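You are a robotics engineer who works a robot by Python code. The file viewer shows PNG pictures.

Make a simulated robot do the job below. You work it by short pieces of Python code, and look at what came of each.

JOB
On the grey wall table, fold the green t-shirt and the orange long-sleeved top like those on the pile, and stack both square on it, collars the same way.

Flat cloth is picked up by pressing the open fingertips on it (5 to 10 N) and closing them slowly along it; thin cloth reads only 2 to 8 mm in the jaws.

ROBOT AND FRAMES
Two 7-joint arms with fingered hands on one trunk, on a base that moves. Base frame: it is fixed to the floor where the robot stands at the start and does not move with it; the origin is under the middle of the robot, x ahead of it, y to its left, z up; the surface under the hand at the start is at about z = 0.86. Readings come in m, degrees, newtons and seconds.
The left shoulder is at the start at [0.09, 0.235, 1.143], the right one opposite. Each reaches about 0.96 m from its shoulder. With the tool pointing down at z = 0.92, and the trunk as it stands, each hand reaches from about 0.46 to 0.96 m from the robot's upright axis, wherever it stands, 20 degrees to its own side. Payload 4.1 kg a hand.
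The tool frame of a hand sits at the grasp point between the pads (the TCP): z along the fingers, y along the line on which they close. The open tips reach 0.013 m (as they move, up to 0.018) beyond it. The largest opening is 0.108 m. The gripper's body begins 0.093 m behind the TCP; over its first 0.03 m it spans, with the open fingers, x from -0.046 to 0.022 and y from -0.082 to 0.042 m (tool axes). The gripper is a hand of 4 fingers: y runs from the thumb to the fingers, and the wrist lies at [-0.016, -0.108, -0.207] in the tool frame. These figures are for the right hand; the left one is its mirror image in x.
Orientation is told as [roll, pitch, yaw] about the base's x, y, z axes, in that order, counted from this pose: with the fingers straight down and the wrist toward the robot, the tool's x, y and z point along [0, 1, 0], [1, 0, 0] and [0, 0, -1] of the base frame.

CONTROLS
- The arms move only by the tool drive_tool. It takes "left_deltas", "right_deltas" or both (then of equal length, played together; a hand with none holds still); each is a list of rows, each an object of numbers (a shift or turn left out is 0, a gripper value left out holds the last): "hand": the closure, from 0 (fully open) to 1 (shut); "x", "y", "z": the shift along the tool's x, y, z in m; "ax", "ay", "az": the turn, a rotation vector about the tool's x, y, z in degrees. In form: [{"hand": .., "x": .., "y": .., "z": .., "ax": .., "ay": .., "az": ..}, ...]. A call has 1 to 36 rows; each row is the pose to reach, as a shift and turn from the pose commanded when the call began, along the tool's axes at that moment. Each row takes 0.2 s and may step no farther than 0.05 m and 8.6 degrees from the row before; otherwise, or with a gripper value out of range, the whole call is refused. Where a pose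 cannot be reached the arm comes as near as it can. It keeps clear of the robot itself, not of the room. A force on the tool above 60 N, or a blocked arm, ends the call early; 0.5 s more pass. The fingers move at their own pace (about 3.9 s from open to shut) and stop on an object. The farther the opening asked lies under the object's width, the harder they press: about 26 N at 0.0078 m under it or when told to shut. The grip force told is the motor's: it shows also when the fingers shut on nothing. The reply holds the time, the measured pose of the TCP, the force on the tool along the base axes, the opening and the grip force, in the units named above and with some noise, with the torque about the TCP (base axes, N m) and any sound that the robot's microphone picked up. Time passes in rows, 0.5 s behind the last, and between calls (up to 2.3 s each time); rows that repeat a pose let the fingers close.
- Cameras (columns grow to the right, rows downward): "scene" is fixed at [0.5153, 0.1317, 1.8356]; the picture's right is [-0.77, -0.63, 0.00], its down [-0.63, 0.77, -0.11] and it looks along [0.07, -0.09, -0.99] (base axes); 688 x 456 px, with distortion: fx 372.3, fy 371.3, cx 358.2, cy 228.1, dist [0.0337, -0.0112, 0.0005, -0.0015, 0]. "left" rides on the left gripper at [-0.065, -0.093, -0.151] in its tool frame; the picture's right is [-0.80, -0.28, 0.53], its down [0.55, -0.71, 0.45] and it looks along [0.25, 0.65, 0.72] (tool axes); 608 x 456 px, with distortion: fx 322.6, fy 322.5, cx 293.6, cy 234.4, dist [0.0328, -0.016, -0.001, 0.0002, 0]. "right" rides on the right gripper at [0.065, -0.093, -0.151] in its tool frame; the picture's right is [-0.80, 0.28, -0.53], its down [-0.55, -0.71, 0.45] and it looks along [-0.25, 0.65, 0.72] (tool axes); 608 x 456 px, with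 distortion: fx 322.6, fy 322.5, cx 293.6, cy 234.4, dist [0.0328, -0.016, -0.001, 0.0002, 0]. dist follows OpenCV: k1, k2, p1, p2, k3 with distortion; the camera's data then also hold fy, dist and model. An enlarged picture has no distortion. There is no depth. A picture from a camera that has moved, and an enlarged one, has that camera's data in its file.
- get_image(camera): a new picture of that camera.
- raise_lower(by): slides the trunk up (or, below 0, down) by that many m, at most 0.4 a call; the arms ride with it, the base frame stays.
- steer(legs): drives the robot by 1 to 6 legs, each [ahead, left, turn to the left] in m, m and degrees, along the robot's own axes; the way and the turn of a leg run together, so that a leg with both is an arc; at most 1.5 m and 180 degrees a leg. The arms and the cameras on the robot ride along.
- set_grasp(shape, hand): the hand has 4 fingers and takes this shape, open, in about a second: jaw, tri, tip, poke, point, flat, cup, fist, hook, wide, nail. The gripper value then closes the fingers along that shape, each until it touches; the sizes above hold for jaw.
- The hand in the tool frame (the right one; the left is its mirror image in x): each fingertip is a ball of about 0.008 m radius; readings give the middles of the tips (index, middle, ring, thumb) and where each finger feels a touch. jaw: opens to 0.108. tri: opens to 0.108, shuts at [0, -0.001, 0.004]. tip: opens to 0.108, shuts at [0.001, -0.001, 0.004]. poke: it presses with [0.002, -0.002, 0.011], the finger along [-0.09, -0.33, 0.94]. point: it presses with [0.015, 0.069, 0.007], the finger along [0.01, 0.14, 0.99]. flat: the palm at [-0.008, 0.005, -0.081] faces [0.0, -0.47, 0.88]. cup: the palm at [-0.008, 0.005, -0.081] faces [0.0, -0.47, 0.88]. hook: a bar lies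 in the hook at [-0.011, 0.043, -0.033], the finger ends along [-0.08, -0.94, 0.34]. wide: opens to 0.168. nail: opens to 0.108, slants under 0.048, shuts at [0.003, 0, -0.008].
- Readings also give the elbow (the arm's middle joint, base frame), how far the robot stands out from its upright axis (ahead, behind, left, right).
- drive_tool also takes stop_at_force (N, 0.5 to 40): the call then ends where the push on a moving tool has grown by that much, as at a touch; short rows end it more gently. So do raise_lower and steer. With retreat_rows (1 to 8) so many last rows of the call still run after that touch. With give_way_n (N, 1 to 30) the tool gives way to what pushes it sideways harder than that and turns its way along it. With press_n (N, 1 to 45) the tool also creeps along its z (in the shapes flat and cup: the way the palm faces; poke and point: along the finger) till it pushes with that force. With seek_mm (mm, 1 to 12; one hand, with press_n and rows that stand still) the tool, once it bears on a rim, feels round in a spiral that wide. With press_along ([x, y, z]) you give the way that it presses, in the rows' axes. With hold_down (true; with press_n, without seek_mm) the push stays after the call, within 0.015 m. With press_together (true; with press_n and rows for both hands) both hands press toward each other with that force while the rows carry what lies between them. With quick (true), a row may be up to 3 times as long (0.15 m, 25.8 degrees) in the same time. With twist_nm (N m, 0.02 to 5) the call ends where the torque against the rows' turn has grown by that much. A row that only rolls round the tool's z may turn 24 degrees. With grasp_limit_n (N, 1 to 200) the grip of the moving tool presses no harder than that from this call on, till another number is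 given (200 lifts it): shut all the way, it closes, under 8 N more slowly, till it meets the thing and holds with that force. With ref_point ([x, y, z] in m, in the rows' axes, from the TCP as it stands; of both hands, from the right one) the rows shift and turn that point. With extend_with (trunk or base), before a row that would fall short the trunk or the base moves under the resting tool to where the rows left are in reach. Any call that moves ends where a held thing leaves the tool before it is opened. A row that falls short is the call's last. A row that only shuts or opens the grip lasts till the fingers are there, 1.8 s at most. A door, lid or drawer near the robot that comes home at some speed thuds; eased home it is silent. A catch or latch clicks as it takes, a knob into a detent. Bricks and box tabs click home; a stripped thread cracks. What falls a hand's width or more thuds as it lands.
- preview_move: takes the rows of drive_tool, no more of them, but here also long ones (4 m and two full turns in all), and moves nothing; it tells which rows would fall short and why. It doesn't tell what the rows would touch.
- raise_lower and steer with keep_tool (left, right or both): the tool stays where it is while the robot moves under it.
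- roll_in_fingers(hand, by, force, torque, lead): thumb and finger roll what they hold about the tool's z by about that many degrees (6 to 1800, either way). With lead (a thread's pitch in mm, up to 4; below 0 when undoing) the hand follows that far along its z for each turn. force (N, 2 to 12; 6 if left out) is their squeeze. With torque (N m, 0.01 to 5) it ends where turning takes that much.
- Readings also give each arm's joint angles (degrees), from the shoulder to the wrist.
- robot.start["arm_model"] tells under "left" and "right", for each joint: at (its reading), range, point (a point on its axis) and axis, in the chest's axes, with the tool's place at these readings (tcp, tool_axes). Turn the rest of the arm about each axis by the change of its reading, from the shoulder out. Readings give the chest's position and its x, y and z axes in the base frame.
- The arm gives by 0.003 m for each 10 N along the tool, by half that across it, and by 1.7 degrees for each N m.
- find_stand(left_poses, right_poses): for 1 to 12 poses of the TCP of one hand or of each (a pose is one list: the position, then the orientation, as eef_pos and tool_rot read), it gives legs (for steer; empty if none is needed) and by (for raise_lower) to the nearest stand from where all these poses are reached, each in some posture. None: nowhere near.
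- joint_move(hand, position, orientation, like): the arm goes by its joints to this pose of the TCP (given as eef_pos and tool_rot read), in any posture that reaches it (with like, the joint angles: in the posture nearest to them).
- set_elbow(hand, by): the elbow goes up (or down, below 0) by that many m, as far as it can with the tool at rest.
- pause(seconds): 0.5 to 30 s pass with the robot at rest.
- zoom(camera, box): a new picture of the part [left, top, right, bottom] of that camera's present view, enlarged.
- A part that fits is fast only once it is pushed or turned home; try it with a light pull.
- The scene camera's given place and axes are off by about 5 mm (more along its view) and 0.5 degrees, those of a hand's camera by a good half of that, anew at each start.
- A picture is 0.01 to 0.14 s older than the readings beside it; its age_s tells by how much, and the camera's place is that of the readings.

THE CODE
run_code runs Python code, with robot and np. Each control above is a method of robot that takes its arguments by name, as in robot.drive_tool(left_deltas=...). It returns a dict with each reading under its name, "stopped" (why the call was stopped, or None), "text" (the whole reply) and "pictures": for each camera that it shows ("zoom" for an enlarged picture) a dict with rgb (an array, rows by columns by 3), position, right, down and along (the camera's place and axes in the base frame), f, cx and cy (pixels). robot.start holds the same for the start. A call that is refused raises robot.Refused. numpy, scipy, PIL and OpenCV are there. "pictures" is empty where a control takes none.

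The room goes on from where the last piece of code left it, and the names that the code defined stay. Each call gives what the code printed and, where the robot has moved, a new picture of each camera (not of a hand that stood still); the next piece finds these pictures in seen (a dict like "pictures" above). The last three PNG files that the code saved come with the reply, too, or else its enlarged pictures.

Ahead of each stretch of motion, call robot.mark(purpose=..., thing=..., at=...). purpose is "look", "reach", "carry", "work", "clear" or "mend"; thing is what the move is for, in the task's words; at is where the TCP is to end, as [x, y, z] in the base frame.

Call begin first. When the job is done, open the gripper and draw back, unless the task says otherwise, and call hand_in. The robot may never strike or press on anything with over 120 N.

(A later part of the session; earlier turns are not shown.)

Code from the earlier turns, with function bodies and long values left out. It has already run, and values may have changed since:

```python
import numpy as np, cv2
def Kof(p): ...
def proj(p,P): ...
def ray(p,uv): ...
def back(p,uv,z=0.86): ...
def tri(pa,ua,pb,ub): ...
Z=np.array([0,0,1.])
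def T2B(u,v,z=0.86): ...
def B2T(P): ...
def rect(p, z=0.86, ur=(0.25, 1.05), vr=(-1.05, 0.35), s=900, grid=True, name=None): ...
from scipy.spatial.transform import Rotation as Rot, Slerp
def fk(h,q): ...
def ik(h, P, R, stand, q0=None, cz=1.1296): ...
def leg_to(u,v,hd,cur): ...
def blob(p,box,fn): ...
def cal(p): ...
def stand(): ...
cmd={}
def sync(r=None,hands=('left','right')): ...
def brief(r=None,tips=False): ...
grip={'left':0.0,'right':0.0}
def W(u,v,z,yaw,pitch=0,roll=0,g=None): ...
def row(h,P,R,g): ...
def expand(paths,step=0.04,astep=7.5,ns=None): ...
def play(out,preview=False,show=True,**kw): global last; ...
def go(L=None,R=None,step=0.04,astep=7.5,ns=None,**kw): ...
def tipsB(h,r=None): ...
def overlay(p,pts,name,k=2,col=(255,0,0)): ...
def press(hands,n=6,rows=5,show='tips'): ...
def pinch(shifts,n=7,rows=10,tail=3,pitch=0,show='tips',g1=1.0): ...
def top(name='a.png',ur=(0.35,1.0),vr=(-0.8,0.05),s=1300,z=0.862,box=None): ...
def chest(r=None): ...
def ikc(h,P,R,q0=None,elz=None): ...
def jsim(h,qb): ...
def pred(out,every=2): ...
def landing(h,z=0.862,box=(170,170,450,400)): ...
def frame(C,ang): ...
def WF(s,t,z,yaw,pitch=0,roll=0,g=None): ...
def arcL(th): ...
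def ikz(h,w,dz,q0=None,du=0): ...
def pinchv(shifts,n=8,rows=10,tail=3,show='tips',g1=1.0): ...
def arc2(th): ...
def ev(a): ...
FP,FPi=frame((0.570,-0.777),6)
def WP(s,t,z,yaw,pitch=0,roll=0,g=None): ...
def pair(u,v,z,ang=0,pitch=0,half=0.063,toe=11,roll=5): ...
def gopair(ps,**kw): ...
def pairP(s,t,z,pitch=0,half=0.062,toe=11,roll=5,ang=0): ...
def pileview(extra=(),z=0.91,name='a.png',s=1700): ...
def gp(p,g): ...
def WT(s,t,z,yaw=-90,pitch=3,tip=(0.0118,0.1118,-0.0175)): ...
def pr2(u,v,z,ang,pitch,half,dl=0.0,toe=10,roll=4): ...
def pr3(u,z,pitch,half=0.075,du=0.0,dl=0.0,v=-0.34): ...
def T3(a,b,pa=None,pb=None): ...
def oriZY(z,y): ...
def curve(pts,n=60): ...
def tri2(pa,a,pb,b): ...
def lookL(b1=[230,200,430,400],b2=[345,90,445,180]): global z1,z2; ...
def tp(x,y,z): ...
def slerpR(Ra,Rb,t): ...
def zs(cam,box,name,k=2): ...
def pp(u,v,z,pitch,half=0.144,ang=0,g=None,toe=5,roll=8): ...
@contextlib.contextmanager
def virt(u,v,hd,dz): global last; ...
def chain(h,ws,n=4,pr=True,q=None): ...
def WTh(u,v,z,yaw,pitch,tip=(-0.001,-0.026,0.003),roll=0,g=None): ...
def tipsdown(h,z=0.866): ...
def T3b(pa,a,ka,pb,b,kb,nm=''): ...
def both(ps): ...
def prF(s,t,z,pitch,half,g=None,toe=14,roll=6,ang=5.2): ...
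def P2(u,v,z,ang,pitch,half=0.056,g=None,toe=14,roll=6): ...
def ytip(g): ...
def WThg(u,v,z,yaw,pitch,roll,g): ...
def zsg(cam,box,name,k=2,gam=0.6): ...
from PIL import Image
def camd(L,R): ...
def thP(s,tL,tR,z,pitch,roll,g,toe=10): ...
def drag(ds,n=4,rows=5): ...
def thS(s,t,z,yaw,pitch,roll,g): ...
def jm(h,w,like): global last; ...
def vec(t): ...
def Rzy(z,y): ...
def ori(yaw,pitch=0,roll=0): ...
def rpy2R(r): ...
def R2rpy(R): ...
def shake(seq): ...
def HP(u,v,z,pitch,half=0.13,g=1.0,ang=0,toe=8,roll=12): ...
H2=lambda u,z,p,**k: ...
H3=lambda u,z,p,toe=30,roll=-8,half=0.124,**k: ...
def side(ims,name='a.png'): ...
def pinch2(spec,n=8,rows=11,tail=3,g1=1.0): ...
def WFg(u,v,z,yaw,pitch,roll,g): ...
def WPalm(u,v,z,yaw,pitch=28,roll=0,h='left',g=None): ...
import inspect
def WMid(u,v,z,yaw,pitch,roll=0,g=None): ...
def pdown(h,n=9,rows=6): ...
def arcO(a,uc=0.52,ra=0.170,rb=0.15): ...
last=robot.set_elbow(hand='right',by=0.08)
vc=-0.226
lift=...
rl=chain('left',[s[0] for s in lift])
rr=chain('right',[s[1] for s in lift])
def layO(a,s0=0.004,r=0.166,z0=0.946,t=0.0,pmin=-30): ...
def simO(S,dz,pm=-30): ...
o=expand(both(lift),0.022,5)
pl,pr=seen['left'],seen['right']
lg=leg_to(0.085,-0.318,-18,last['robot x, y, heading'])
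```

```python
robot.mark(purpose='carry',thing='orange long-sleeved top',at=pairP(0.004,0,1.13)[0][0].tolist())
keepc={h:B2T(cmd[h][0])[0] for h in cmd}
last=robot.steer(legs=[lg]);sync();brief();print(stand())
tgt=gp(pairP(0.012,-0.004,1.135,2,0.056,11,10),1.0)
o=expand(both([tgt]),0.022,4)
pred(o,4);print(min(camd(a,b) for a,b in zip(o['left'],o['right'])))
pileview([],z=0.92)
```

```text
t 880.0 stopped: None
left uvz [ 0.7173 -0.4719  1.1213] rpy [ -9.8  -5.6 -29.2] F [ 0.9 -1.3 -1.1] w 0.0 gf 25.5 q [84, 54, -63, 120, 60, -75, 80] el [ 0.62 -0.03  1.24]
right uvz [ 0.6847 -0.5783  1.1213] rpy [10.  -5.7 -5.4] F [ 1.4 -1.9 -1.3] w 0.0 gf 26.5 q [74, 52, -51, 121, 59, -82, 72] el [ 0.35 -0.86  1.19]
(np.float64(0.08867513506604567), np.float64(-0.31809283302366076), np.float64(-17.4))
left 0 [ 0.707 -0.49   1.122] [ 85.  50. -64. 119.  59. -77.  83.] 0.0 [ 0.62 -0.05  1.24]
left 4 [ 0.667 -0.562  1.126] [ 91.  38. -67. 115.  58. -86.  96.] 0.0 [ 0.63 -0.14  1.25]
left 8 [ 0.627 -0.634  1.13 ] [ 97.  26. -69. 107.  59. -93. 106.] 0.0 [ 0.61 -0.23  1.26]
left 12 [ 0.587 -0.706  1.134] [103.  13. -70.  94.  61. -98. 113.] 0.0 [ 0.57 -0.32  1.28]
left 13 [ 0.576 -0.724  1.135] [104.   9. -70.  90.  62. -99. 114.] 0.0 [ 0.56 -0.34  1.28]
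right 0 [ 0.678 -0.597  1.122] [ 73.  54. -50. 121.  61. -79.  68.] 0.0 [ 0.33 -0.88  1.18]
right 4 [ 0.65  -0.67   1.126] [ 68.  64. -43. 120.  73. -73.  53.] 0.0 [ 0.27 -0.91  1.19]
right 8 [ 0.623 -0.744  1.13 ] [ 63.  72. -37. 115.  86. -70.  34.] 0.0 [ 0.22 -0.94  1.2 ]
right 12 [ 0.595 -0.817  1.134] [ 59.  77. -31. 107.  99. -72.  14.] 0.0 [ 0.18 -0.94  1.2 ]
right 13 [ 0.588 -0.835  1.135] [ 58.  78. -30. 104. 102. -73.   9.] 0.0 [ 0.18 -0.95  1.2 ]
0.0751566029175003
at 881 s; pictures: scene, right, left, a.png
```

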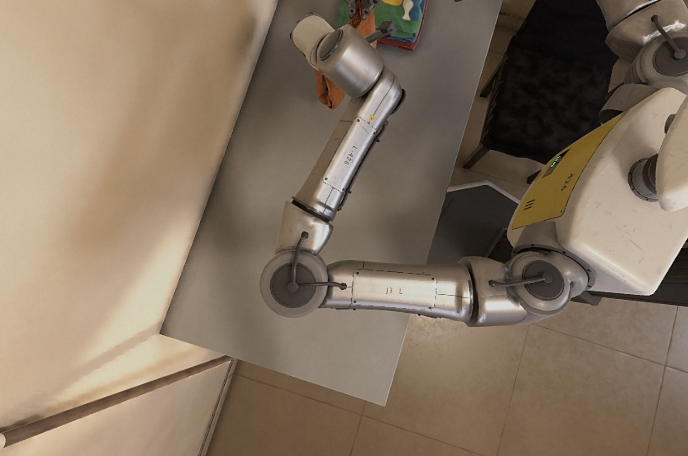

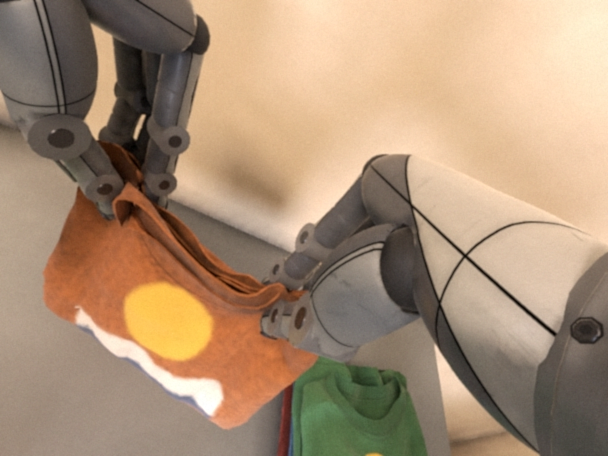

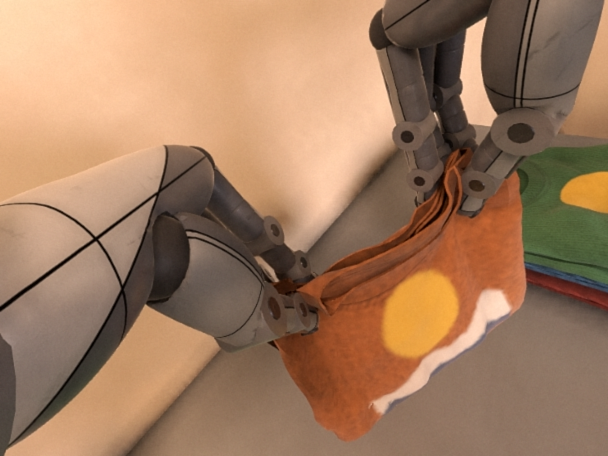

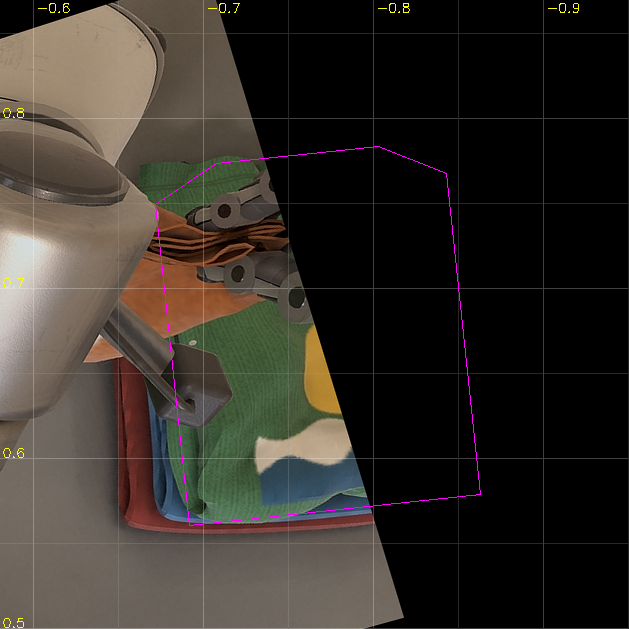

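```python
pl,pr=seen['left'],seen['right']
for nm,a,b in (('Lc',(343,440),(46,302)),('Rc',(524,304),(226,428)),('sun',(419,314),(169,321))):
    P,e=tri(pl,a,pr,b);print(nm,B2T(P)[0].round(3),round(e,4))
tgt=gp(pairP(0.012,-0.004,1.14,2,0.056,11,10),1.0)
o=expand(both([tgt]),0.022,4)
play(o,show='tips')
pileview([last['pictures']['left'],last['pictures']['right']] if last['pictures'] else [],z=0.92)
```

```text
Lc [ 0.703 -0.421  0.968] 0.0056
Rc [ 0.645 -0.591  0.992] 0.0005
sun [ 0.681 -0.521  1.056] 0.0027
t 886.4 stopped: None
left uvz [ 0.5768 -0.7246  1.1397] rpy [-10.1  -2.2  -5.1] F [-0.6 -1.5 -0.6] w 0.0 gf 26.3 q [107, 11, -72, 91, 64, -96, 116] el [ 0.56 -0.33  1.3 ]
   tips [[-0.0102, 0.0044, 0.0055], [0.0149, 0.0042, 0.0059], [0.0277, -0.0047, -0.0022], [0.0002, -0.0135, 0.0047]] {}
right uvz [ 0.589  -0.8352  1.1392] rpy [10.3 -1.9 16.8] F [-1.  -2.  -0.9] w 0.0 gf 25.7 q [60, 80, -33, 105, 103, -72, 9] el [ 0.17 -0.94  1.22]
   tips [[0.0086, 0.0032, 0.0045], [-0.0144, 0.0048, 0.0061], [-0.0278, -0.0015, 0.0003], [-0.0003, -0.0128, 0.0039]] {}
["left joints allow a turn about the tool's z of: [160.0, -40.0]", "right joints allow a turn about the tool's z of: [30.0, -80.0]"]
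at 887 s; pictures: scene, right, left, a.png
```

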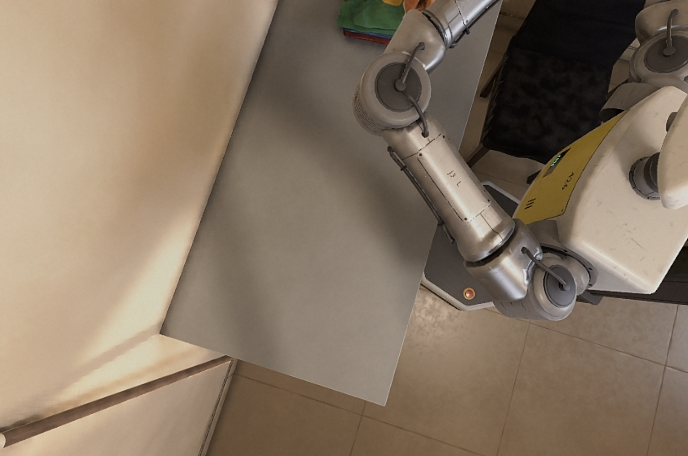

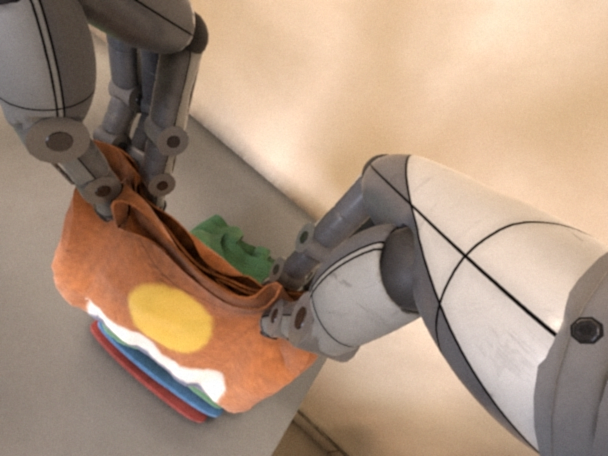

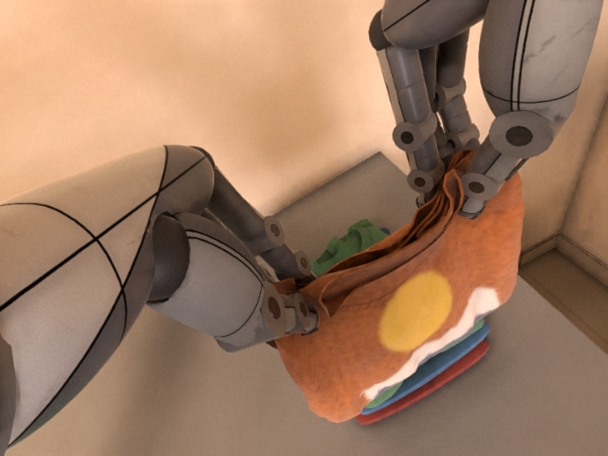

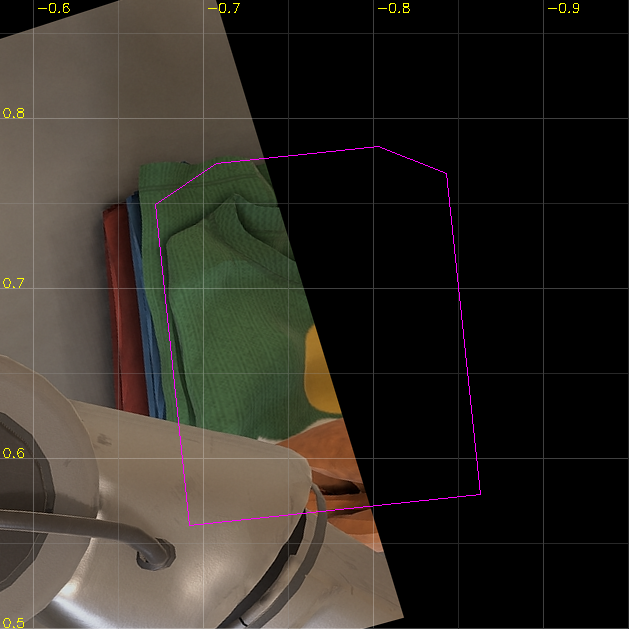

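```python
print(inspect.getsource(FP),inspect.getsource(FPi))
pl=robot.get_image(camera='left')['pictures']['left'];pr=robot.get_image(camera='right')['pictures']['right']
def t3(a,b,pl,pr):
    P,e=tri(pl,a,pr,b);q=B2T(P)[0];return np.round(FPi(q[0],q[1]) if FPi.__code__.co_argcount==2 else FPi(q),3),round(q[2],3),round(e,4)
for nm,a,b in (('Lc',(335,421),(57,285)),('Rc',(515,288),(238,412)),('print L',(362,395),(88,300)),('print R',(497,297),(218,400)),('sun',(415,311),(171,318)),('red L',(358,421),(92,330)),('red R',(489,348),(204,421))):
    print(nm,t3(a,b,pl,pr))
Image.fromarray(np.hstack([pl['rgb'][150:456,230:560],pr['rgb'][150:456,20:350]])).resize((1320,612),Image.LANCZOS).save('b.png')
```

```text
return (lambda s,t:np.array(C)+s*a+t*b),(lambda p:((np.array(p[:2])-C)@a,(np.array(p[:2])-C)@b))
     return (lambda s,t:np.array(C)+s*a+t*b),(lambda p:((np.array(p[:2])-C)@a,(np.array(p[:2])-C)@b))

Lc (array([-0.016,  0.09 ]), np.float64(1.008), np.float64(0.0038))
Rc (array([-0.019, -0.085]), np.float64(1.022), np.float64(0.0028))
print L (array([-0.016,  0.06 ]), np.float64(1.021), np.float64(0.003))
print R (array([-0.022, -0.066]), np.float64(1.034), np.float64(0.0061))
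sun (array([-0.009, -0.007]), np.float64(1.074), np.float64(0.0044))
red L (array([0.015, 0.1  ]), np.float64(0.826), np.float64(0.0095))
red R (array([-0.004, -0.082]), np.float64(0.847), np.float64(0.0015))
at 888 s; pictures: b.png
```

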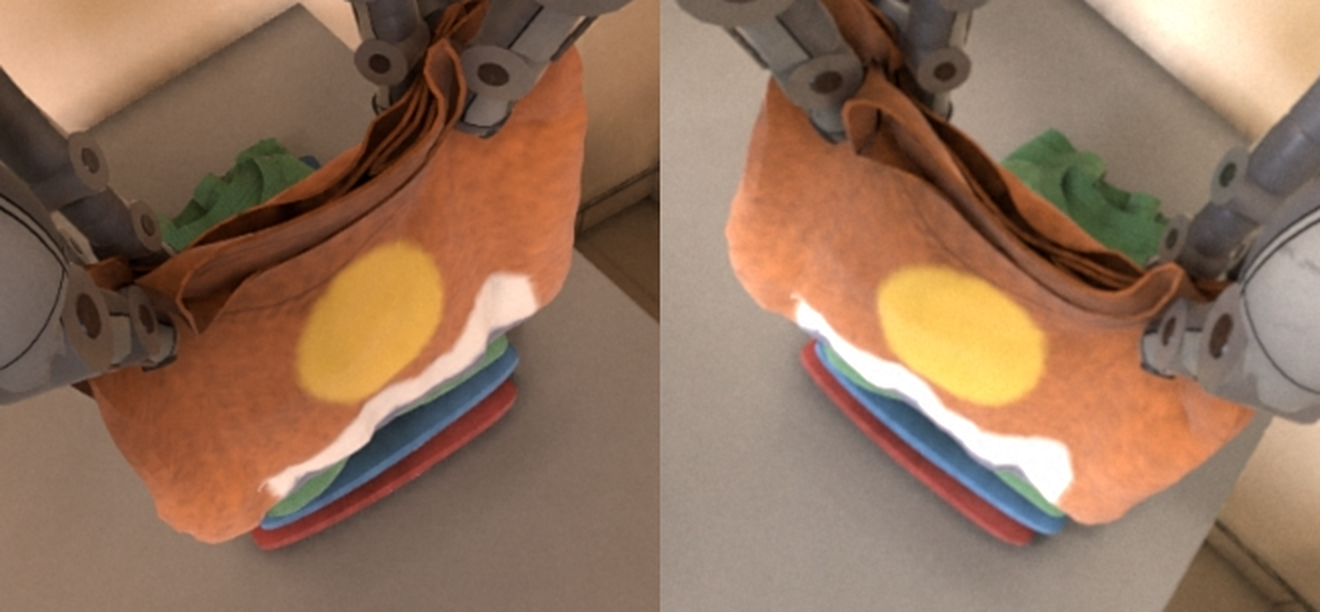

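```python
brief(tips=True);print(stand(),grip)
for h in cmd: print(h,FPi(B2T(cmd[h][0])[0]),cmd[h][0][2])
```

```text
t 886.4 stopped: None
left uvz [ 0.5768 -0.7246  1.1397] rpy [-10.1  -2.2  -5.1] F [-0.6 -1.5 -0.6] w 0.0 gf 26.3 q [107, 11, -72, 91, 64, -96, 116] el [ 0.56 -0.33  1.3 ]
   tips [[-0.0102, 0.0044, 0.0055], [0.0149, 0.0042, 0.0059], [0.0277, -0.0047, -0.0022], [0.0002, -0.0135, 0.0047]] {}
right uvz [ 0.589  -0.8352  1.1392] rpy [10.3 -1.9 16.8] F [-1.  -2.  -0.9] w 0.0 gf 25.7 q [60, 80, -33, 105, 103, -72, 9] el [ 0.17 -0.94  1.22]
   tips [[0.0086, 0.0032, 0.0045], [-0.0144, 0.0048, 0.0061], [-0.0278, -0.0015, 0.0003], [-0.0003, -0.0128, 0.0039]] {}
["left joints allow a turn about the tool's z of: [160.0, -40.0]", "right joints allow a turn about the tool's z of: [30.0, -80.0]"]
(np.float64(0.08867513506604567), np.float64(-0.31809283302366076), np.float64(-17.4)) {'left': 1.0, 'right': 1.0}
left (np.float64(0.012000000000000139), np.float64(0.05200000000000004)) 1.14
right (np.float64(0.01200000000000008), np.float64(-0.06)) 1.14
at 888 s; pictures: none, as the robot has not moved
```

```python
def layO(a,s0=-0.001,t=-0.004,r=0.137,pm=-22):
    th=np.radians(a);s=s0+0.033*a/90+r*np.sin(th);z=0.947+r*np.cos(th)*(1-0.04*np.sin(2*th))+0.006*a/90
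    return gp(pairP(s,t,z,pm*min(1,a/55),0.056,11,10+3.5*min(1,a/55)),1.0)
seq=[gp(pairP(0.002,-0.004,1.11,0,0.056,11,10),1.0)]+[layO(a) for a in (0,9,18,27,36,45)]
o=expand(both(seq),0.014,4)
pred(o,4);print(min(camd(a,b) for a,b in zip(o['left'],o['right'])))
robot.mark(purpose='carry',thing='orange long-sleeved top',at=layO(90)[0][0].tolist())
play(o,show='tips')
def pv(z=0.92,name='a.png'):
    ps=[robot.get_image(camera=c)['pictures'][c] for c in ('left','right')];pileview(ps,z=z,name=name);return ps
pl,pr=pv(0.92)
```

```text
left 0 [ 0.573 -0.724  1.13 ] [106.  11. -72.  91.  65. -96. 116.] 0.0 [ 0.56 -0.33  1.29]
left 4 [ 0.564 -0.725  1.084] [103.   9. -75.  93.  62. -95. 119.] 0.0 [ 0.56 -0.34  1.27]
left 8 [ 0.612 -0.72   1.075] [ 99.  12. -73.  86.  66. -89. 111.] 0.0 [ 0.57 -0.32  1.25]
left 12 [ 0.657 -0.716  1.056] [ 96.  12. -71.  77.  70. -85. 102.] 0.0 [ 0.58 -0.31  1.23]
left 14 [ 0.676 -0.714  1.043] [ 95.  12. -70.  71.  73. -83.  97.] 0.0 [ 0.58 -0.31  1.22]
right 0 [ 0.585 -0.836  1.13 ] [ 59.  80. -34. 105. 103. -71.   9.] 0.0 [ 0.17 -0.95  1.21]
right 4 [ 0.575 -0.837  1.084] [ 54.  81. -35. 108. 101. -68.   8.] 0.0 [ 0.16 -0.95  1.2 ]
right 8 [ 0.624 -0.832  1.075] [ 64.  70. -41.  96.  98. -77.   9.] 0.0 [ 0.23 -0.93  1.19]
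right 12 [ 0.668 -0.827  1.056] [ 71.  60. -47.  81.  95. -84.   6.] 0.0 [ 0.3  -0.9   1.19]
right 14 [ 0.688 -0.825  1.043] [ 74.  55. -49.  73.  94. -87.   4.] 0.0 [ 0.33 -0.88  1.19]
0.068277511417434
t 892.5 stopped: None
left uvz [ 0.6778 -0.7142  1.043 ] rpy [-12.9  17.7  -5.1] F [-0.9  0.7 -2. ] w 0.0 gf 25.1 q [95, 12, -70, 72, 72, -84, 98] el [ 0.58 -0.31  1.22]
   tips [[-0.0102, 0.0044, 0.0055], [0.0149, 0.0042, 0.0059], [0.0277, -0.0047, -0.0022], [-0.0001, -0.0128, 0.005]] {}
right uvz [ 0.6884 -0.8247  1.0422] rpy [12.9 17.9 16.9] F [-0.1 -0.1 -1.2] w 0.0 gf 26.4 q [73, 55, -48, 75, 94, -87, 5] el [ 0.33 -0.88  1.19]
   tips [[0.0086, 0.0032, 0.0045], [-0.0144, 0.0048, 0.0061], [-0.0278, -0.0015, 0.0003], [-0.0003, -0.0128, 0.0039]] {}
["left joints allow a turn about the tool's z of: [110.0, -30.0]", "right joints allow a turn about the tool's z of: [20.0, -40.0]"]
at 893 s; pictures: scene, right, left, a.png
```

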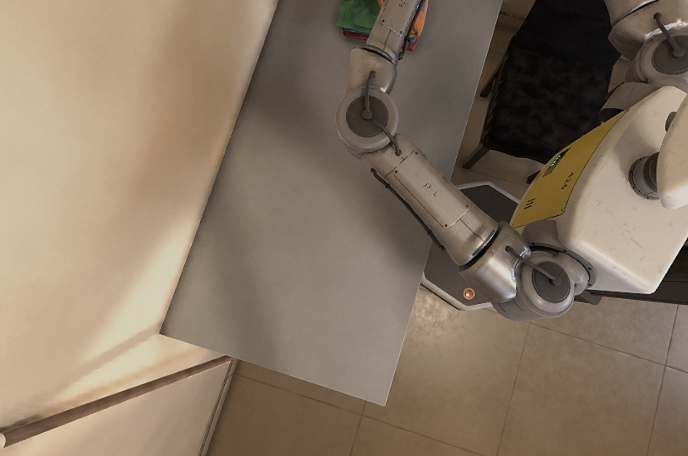

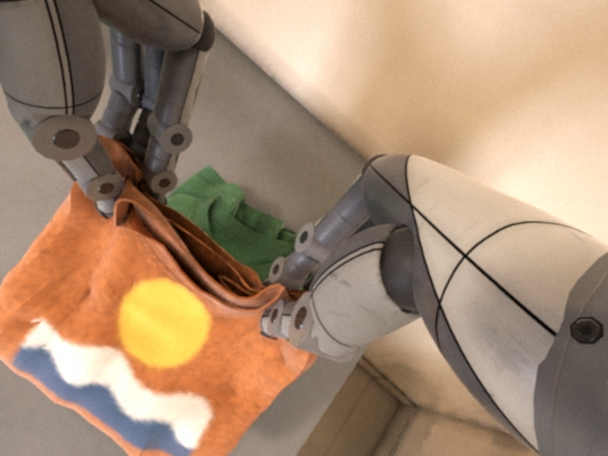

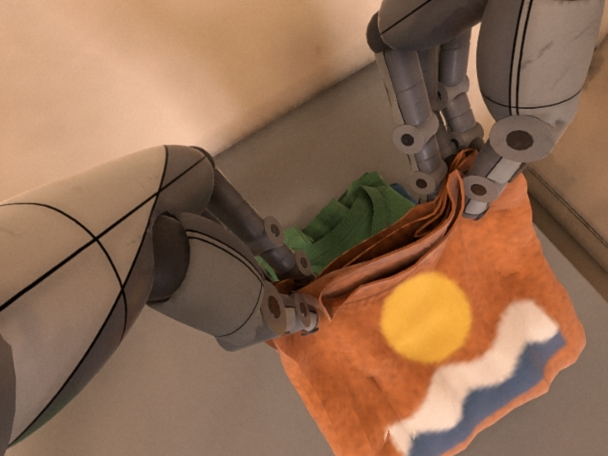

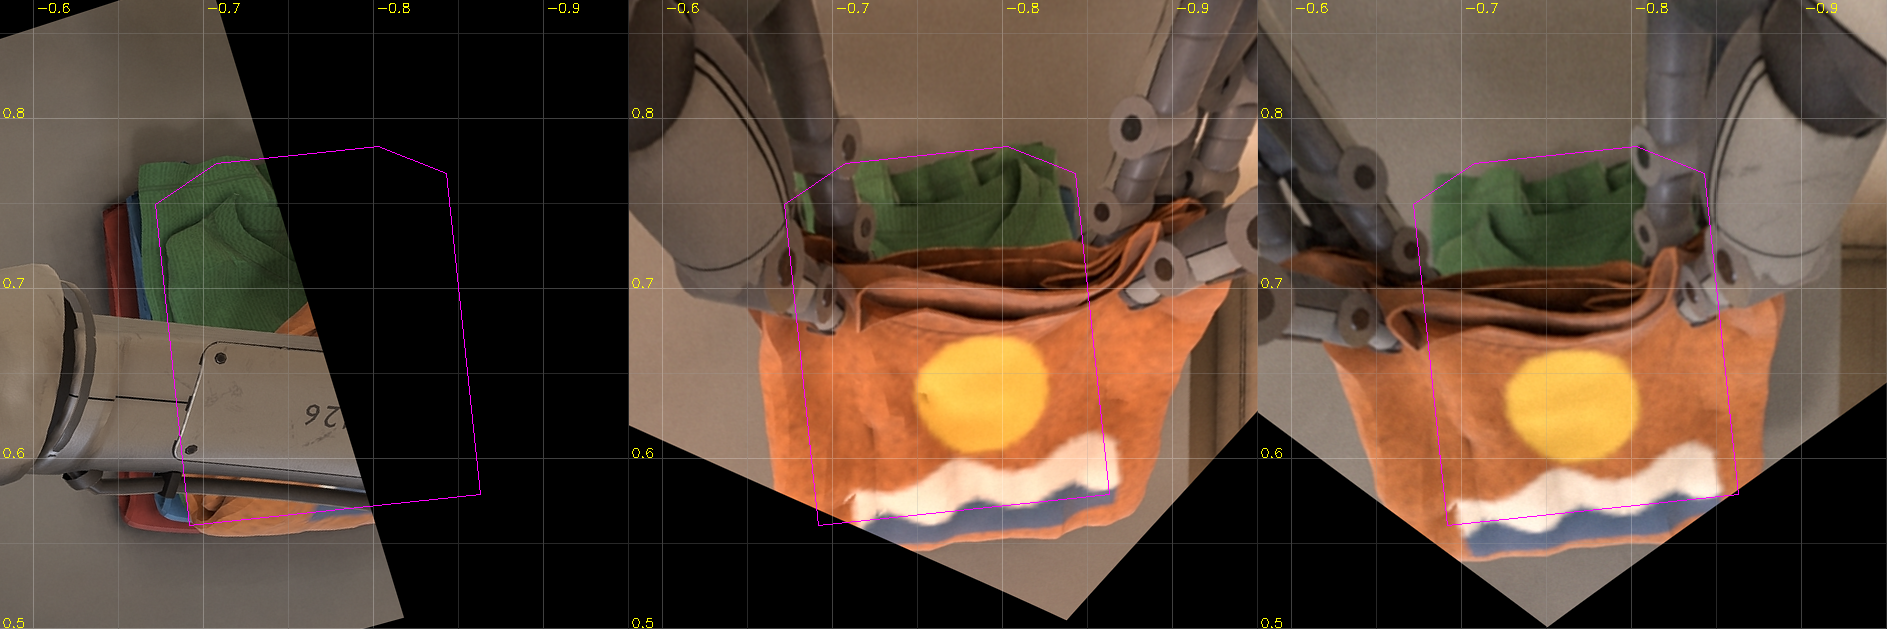

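```python
for nm,a,b in (('print L',(387,431),(38,320)),('print R',(556,326),(192,448)),('sun',(426,316),(164,321))):
    print(nm,t3(a,b,pl,pr))
seq=[layO(a) for a in (54,63,72,80)]
o=expand(both(seq),0.014,4)
pred(o,3);print(min(camd(a,b) for a,b in zip(o['left'],o['right'])))
play(o,show='tips')
pl,pr=pv(0.945)
```

```text
print L (array([0.025, 0.057]), np.float64(0.983), np.float64(0.0032))
print R (array([ 0.018, -0.067]), np.float64(0.983), np.float64(0.004))
sun (array([ 0.066, -0.007]), np.float64(1.0), np.float64(0.0027))
left 0 [ 0.685 -0.713  1.036] [ 94.  11. -69.  69.  73. -83.  95.] 0.0 [ 0.58 -0.31  1.22]
left 3 [ 0.708 -0.71   1.011] [ 93.  10. -69.  62.  74. -80.  90.] 0.0 [ 0.58 -0.32  1.2 ]
left 6 [ 0.723 -0.709  0.984] [ 91.   8. -70.  58.  74. -78.  87.] 0.0 [ 0.58 -0.32  1.19]
left 7 [ 0.727 -0.708  0.976] [ 90.   8. -71.  57.  73. -77.  87.] 0.0 [ 0.57 -0.32  1.18]
right 0 [ 0.697 -0.824  1.036] [ 74.  52. -49.  69.  93. -89.   3.] 0.0 [ 0.35 -0.87  1.19]
right 3 [ 0.72  -0.822  1.011] [ 76.  46. -51.  59.  91. -89.  -1.] 0.0 [ 0.38 -0.84  1.18]
right 6 [ 0.735 -0.82   0.984] [ 76.  43. -52.  53.  90. -87.  -4.] 0.0 [ 0.39 -0.82  1.17]
right 7 [ 0.739 -0.82   0.976] [ 76.  42. -53.  51.  90. -86.  -5.] 0.0 [ 0.4  -0.82  1.17]
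0.06686655382866982
t 895.5 stopped: None
left uvz [ 0.7279 -0.7084  0.9757] rpy [-13.5  21.7  -5.2] F [-1.  -1.4  0.9] w 0.0 gf 26.4 q [91, 9, -72, 59, 74, -77, 88] el [ 0.58 -0.32  1.19]
   tips [[-0.0102, 0.0044, 0.0055], [0.0149, 0.0042, 0.0059], [0.0277, -0.0047, -0.0022], [-0.0001, -0.0128, 0.005]] {}
right uvz [ 0.7388 -0.8201  0.9756] rpy [13.4 21.9 17. ] F [-0.5 -0.5 -0.4] w 0.0 gf 26.2 q [76, 43, -52, 54, 89, -87, -4] el [ 0.39 -0.82  1.17]
   tips [[0.0086, 0.0032, 0.0045], [-0.0144, 0.0048, 0.0061], [-0.0278, -0.0015, 0.0003], [-0.0003, -0.0128, 0.0039]] {}
["left joints allow a turn about the tool's z of: [90.0, -20.0]", "right joints allow a turn about the tool's z of: [20.0, -10.0]"]
at 896 s; pictures: scene, right, left, a.png
```

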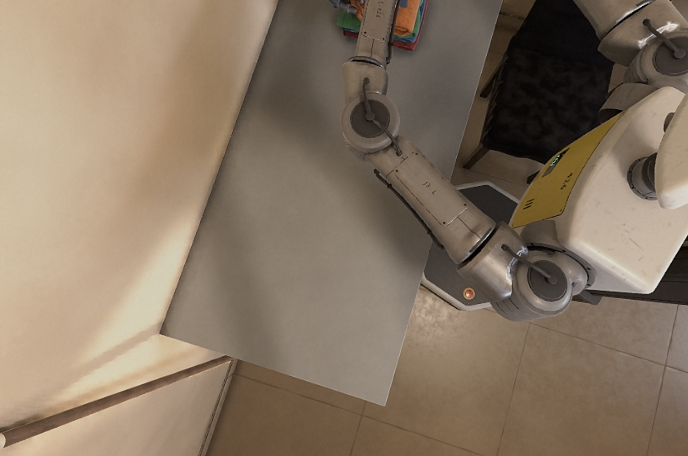

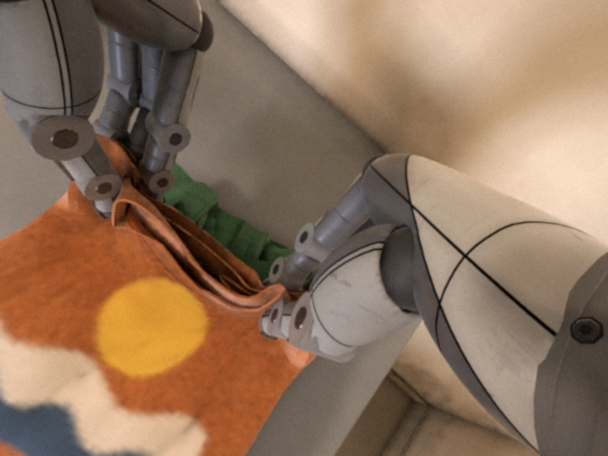

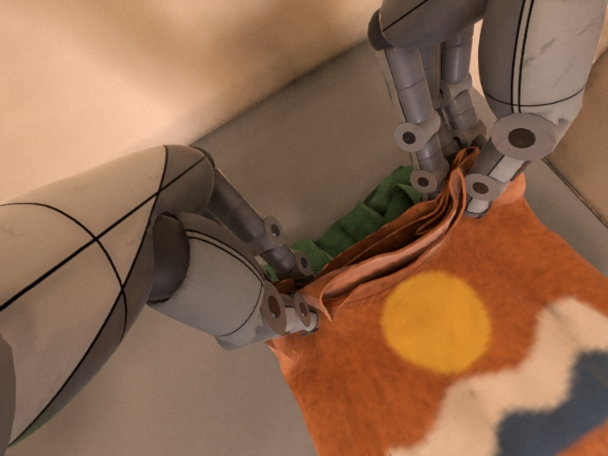

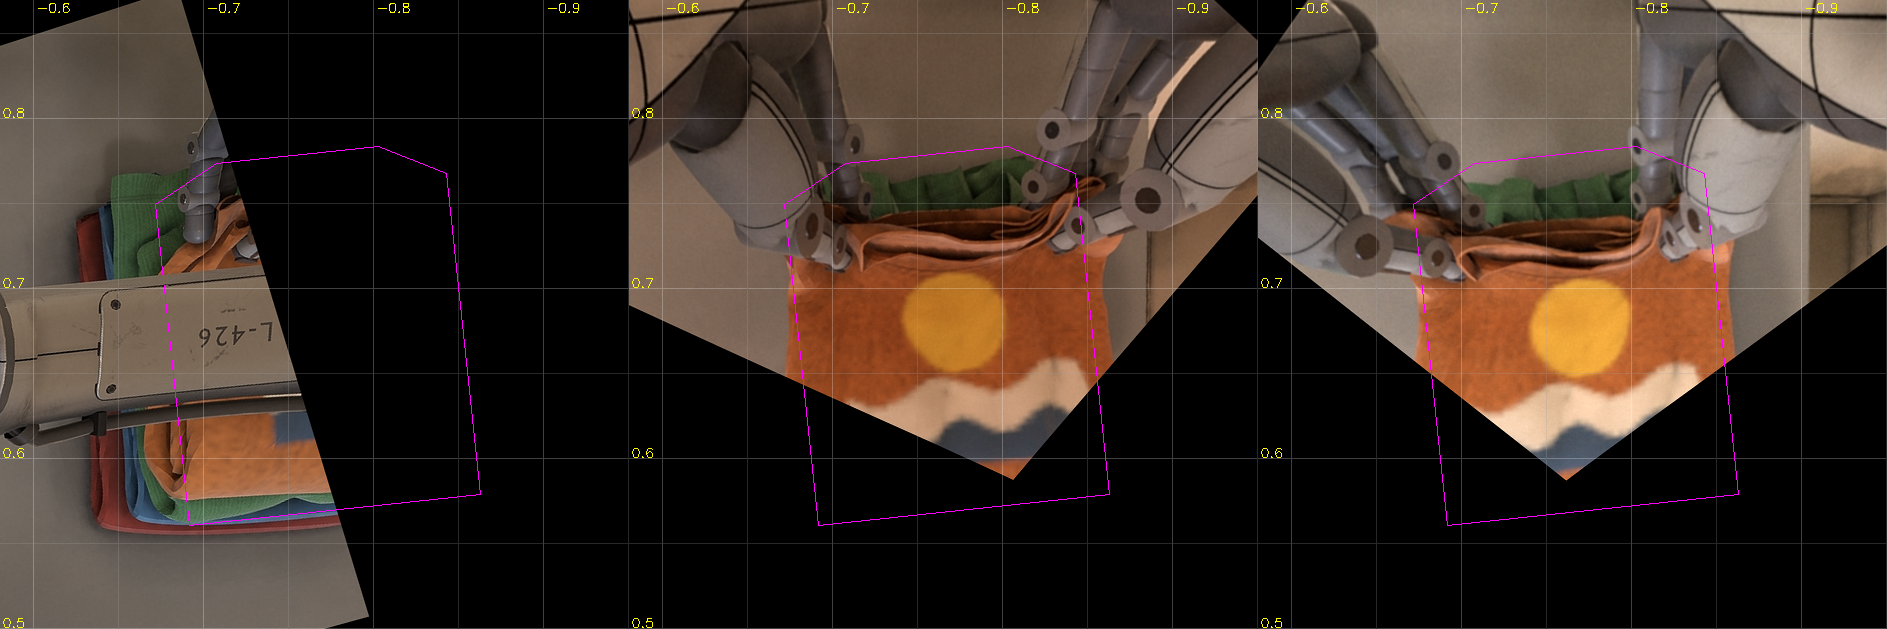

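```python
fin=gp(pairP(0.161,-0.003,0.954,-22,0.056,11,13.5),1.0)
ths=[B2T(w[0]+w[1]@np.array([0,-ytip(1.0),0.003]))[0] for w in fin]
st=[FPi(t) for t in ths];print(st,ths[0][2])
s_=st[0][0];tL=st[0][1];tR=st[1][1];zt=ths[0][2]
seq=[fin,thP(s_,tL,tR,zt,-16,13,0.8,11),thP(s_,tL,tR,zt+0.001,-8,12,0.6,11),thP(s_,tL,tR,zt+0.004,0,11,0.4,11),thP(s_-0.002,tL+0.003,tR-0.003,zt+0.03,2,10,0.35,11),thP(s_-0.004,tL+0.01,tR-0.01,zt+0.07,2,10,0.35,11)]
o=expand(both(seq),0.012,4,ns=[3,4,4,4,3,3])
pred(o,4);print(min(camd(a,b) for a,b in zip(o['left'],o['right'])))
```

```text
[(np.float64(0.15160233837852044), np.float64(0.05411327630259522)), (np.float64(0.15160233837852027), np.float64(-0.06011327630259514))] 0.9546667622681658
left 0 [ 0.726 -0.708  0.969] [ 90.   8. -72.  57.  74. -76.  87.] 0.0 [ 0.58 -0.32  1.18]
left 4 [ 0.73  -0.708  0.953] [ 89.   8. -74.  60.  70. -74.  90.] 0.0 [ 0.58 -0.32  1.17]
left 8 [ 0.74  -0.709  0.953] [ 89.   9. -77.  63.  64. -73.  94.] 0.0 [ 0.58 -0.31  1.17]
left 12 [ 0.75  -0.71   0.958] [ 89.  10. -80.  67.  56. -72.  98.] 0.0 [ 0.58 -0.31  1.17]
left 16 [ 0.755 -0.709  0.98 ] [ 91.  11. -81.  69.  52. -74. 100.] 0.0 [ 0.58 -0.31  1.18]
left 20 [ 0.753 -0.703  1.019] [ 94.  13. -80.  72.  54. -77. 100.] 0.0 [ 0.59 -0.3   1.21]
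left 21 [ 0.753 -0.701  1.029] [ 94.  13. -79.  73.  55. -78.  99.] 0.0 [ 0.59 -0.3   1.21]
right 0 [ 0.738 -0.819  0.969] [ 76.  42. -52.  52.  89. -86.  -5.] 0.0 [ 0.4  -0.82  1.16]
right 4 [ 0.741 -0.817  0.953] [ 73.  43. -51.  55.  89. -82.  -5.] 0.0 [ 0.39 -0.83  1.15]
right 8 [ 0.751 -0.814  0.953] [ 70.  45. -49.  62.  88. -76.  -4.] 0.0 [ 0.37 -0.85  1.14]
right 12 [ 0.761 -0.811  0.958] [ 66.  48. -46.  68.  87. -69.  -4.] 0.0 [ 0.35 -0.86  1.12]
right 16 [ 0.766 -0.811  0.98 ] [ 64.  50. -44.  72.  86. -66.  -3.] 0.0 [ 0.33 -0.87  1.12]
right 20 [ 0.765 -0.818  1.019] [ 67.  51. -43.  72.  88. -68.  -3.] 0.0 [ 0.34 -0.87  1.14]
right 21 [ 0.765 -0.819  1.029] [ 68.  51. -42.  72.  88. -69.  -3.] 0.0 [ 0.34 -0.87  1.15]
0.06679844735616278
at 896 s; pictures: none, as the robot has not moved
```

```python
oa={h:o[h][:3] for h in o};ob={h:o[h][3:] for h in o}
play(oa,show=False)
robot.mark(purpose='clear',thing='orange long-sleeved top',at=o['left'][-1][0].tolist())
play(ob,show='tips')
pl,pr=pv(0.945)
```

```text
t 904.5 stopped: None
left uvz [ 0.7526 -0.7008  1.0286] rpy [-10.   -1.9  -5. ] F [ 0.6 -0.1 -0.7] w 0.0686 gf 0.1 q [94, 14, -79, 74, 55, -78, 100] el [ 0.59 -0.3   1.22]
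   tips [[-0.0098, 0.042, 0.0037], [0.0094, 0.0419, 0.0041], [0.0283, 0.0429, -0.0003], [0.0054, -0.0427, 0.0031]] {}
right uvz [ 0.7653 -0.8191  1.0289] rpy [10.1 -1.9 16.9] F [ 0.2 -2.1 -1.7] w 0.069 gf 0.1 q [68, 53, -44, 74, 89, -68, -2] el [ 0.33 -0.88  1.16]
   tips [[0.0083, 0.0416, 0.0047], [-0.0097, 0.0431, 0.0041], [-0.0278, 0.0421, 0.0003], [-0.0042, -0.0428, 0.0016]] {}
["left joints allow a turn about the tool's z of: [110.0, -40.0]", "right joints allow a turn about the tool's z of: [30.0, -30.0]"]
at 904 s; pictures: scene, right, left, a.png
```

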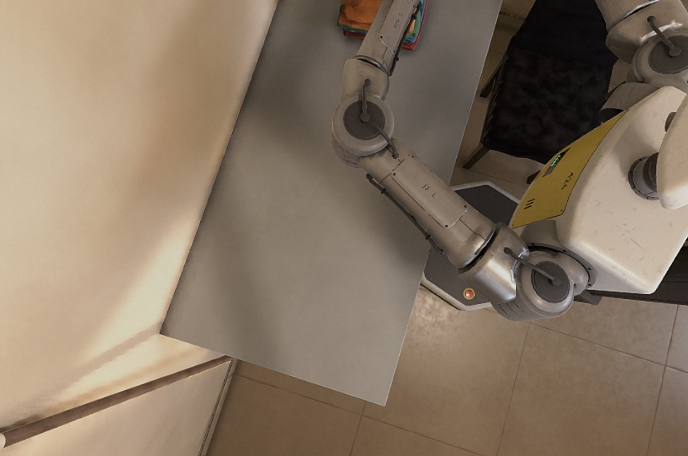

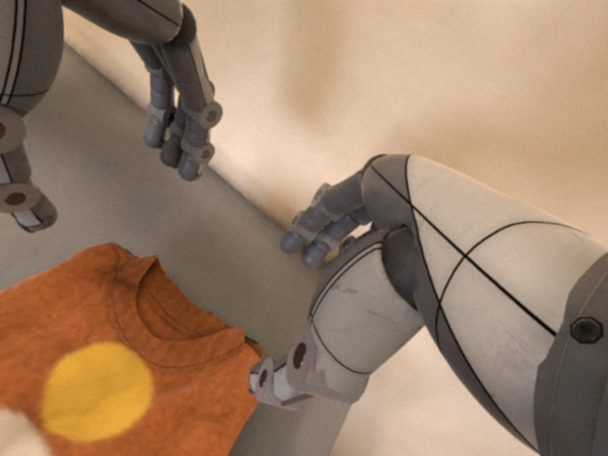

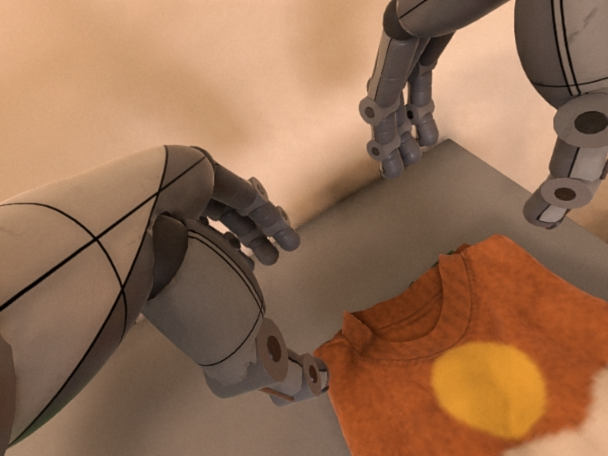

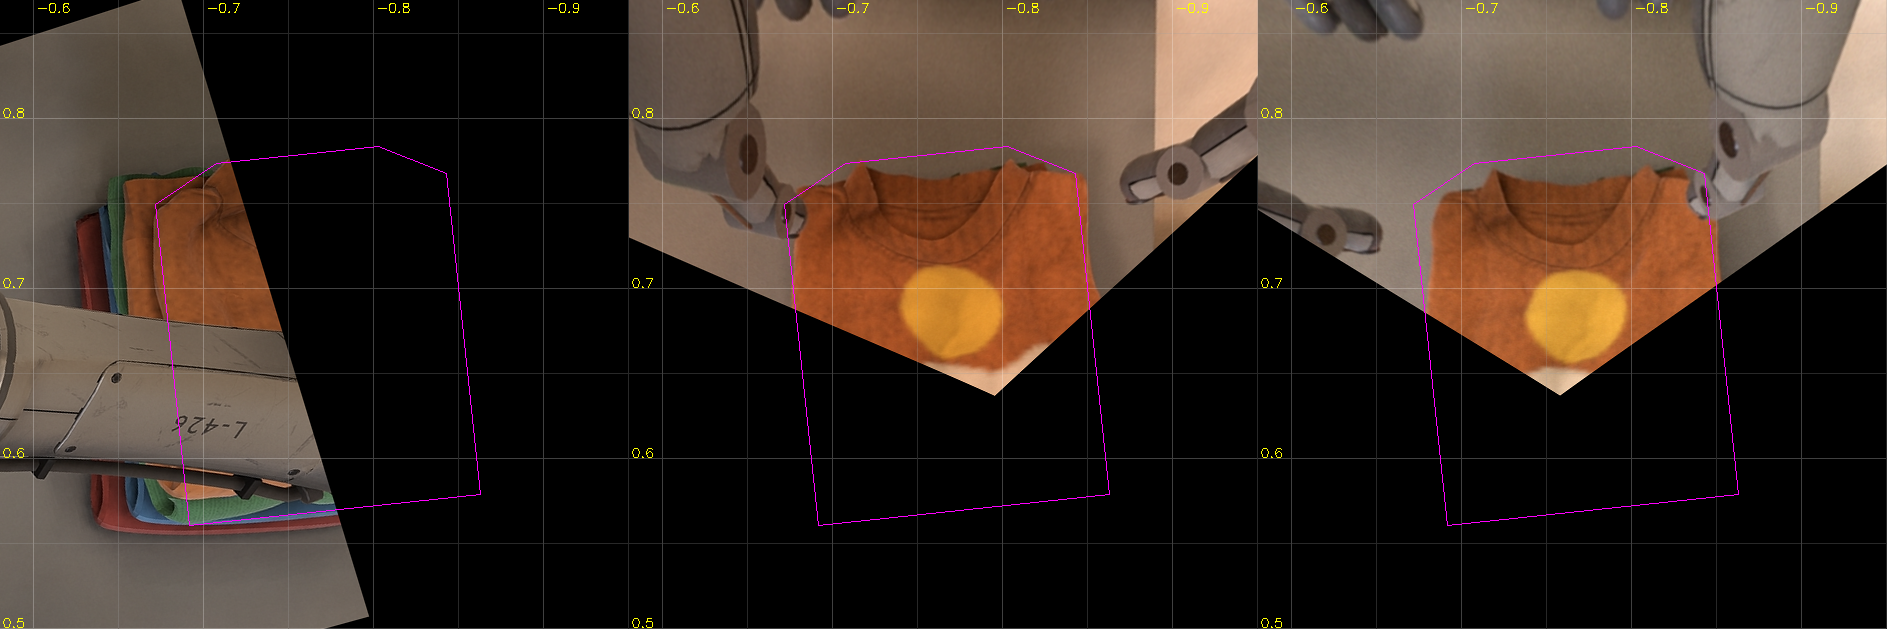

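```python
seq=[gp(pairP(0.13,0,1.06,4,0.085,14,8),0.3),gp(pairP(0.03,0,1.075,8,0.12,20,6),0.3)]
o=expand(both(seq),0.025,5)
pred(o,3)
robot.mark(purpose='clear',thing='orange long-sleeved top',at=o['left'][-1][0].tolist())
play(o)
pl,pr=pv(0.945)
```

```text
left 0 [ 0.732 -0.694  1.039] [ 95.  15. -79.  79.  54. -80. 102.] 0.0 [ 0.59 -0.29  1.22]
left 3 [ 0.67  -0.674  1.063] [ 96.  19. -78.  94.  54. -88. 107.] 0.0 [ 0.6  -0.27  1.24]
left 6 [ 0.608 -0.659  1.072] [ 98.  20. -78. 106.  53. -94. 113.] 0.0 [ 0.6  -0.27  1.25]
left 7 [ 0.587 -0.655  1.075] [ 98.  20. -78. 110.  53. -96. 115.] 0.0 [ 0.6  -0.27  1.26]
right 0 [ 0.746 -0.829  1.039] [ 67.  55. -43.  76.  90. -68.  -3.] 0.0 [ 0.32 -0.89  1.16]
right 3 [ 0.689 -0.857  1.063] [ 62.  64. -38.  86.  95. -69.  -6.] 0.0 [ 0.26 -0.92  1.16]
right 6 [ 0.632 -0.884  1.072] [ 55.  73. -32.  92. 102. -68. -13.] 0.0 [ 0.2  -0.94  1.17]
right 7 [ 0.612 -0.893  1.075] [ 52.  75. -30.  93. 105. -67. -15.] 0.0 [ 0.18 -0.95  1.17]
t 907.1 stopped: None
left uvz [ 0.5869 -0.6551  1.0751] rpy [ -5.8  -7.8 -14. ] F [-1.1  0.5 -0.4] w 0.074 gf 0.0 q [98, 20, -78, 110, 53, -96, 115] el [ 0.6  -0.27  1.26]
right uvz [ 0.6123 -0.893   1.0749] rpy [ 6.3 -8.2 25.9] F [ 0.7 -0.5 -0.2] w 0.0742 gf 0.1 q [52, 76, -30, 94, 106, -66, -15] el [ 0.17 -0.95  1.18]
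["left joints allow a turn about the tool's z of: [220.0, -70.0]", "right joints allow a turn about the tool's z of: [220.0, -70.0]"]
at 907 s; pictures: scene, right, left, a.png
```

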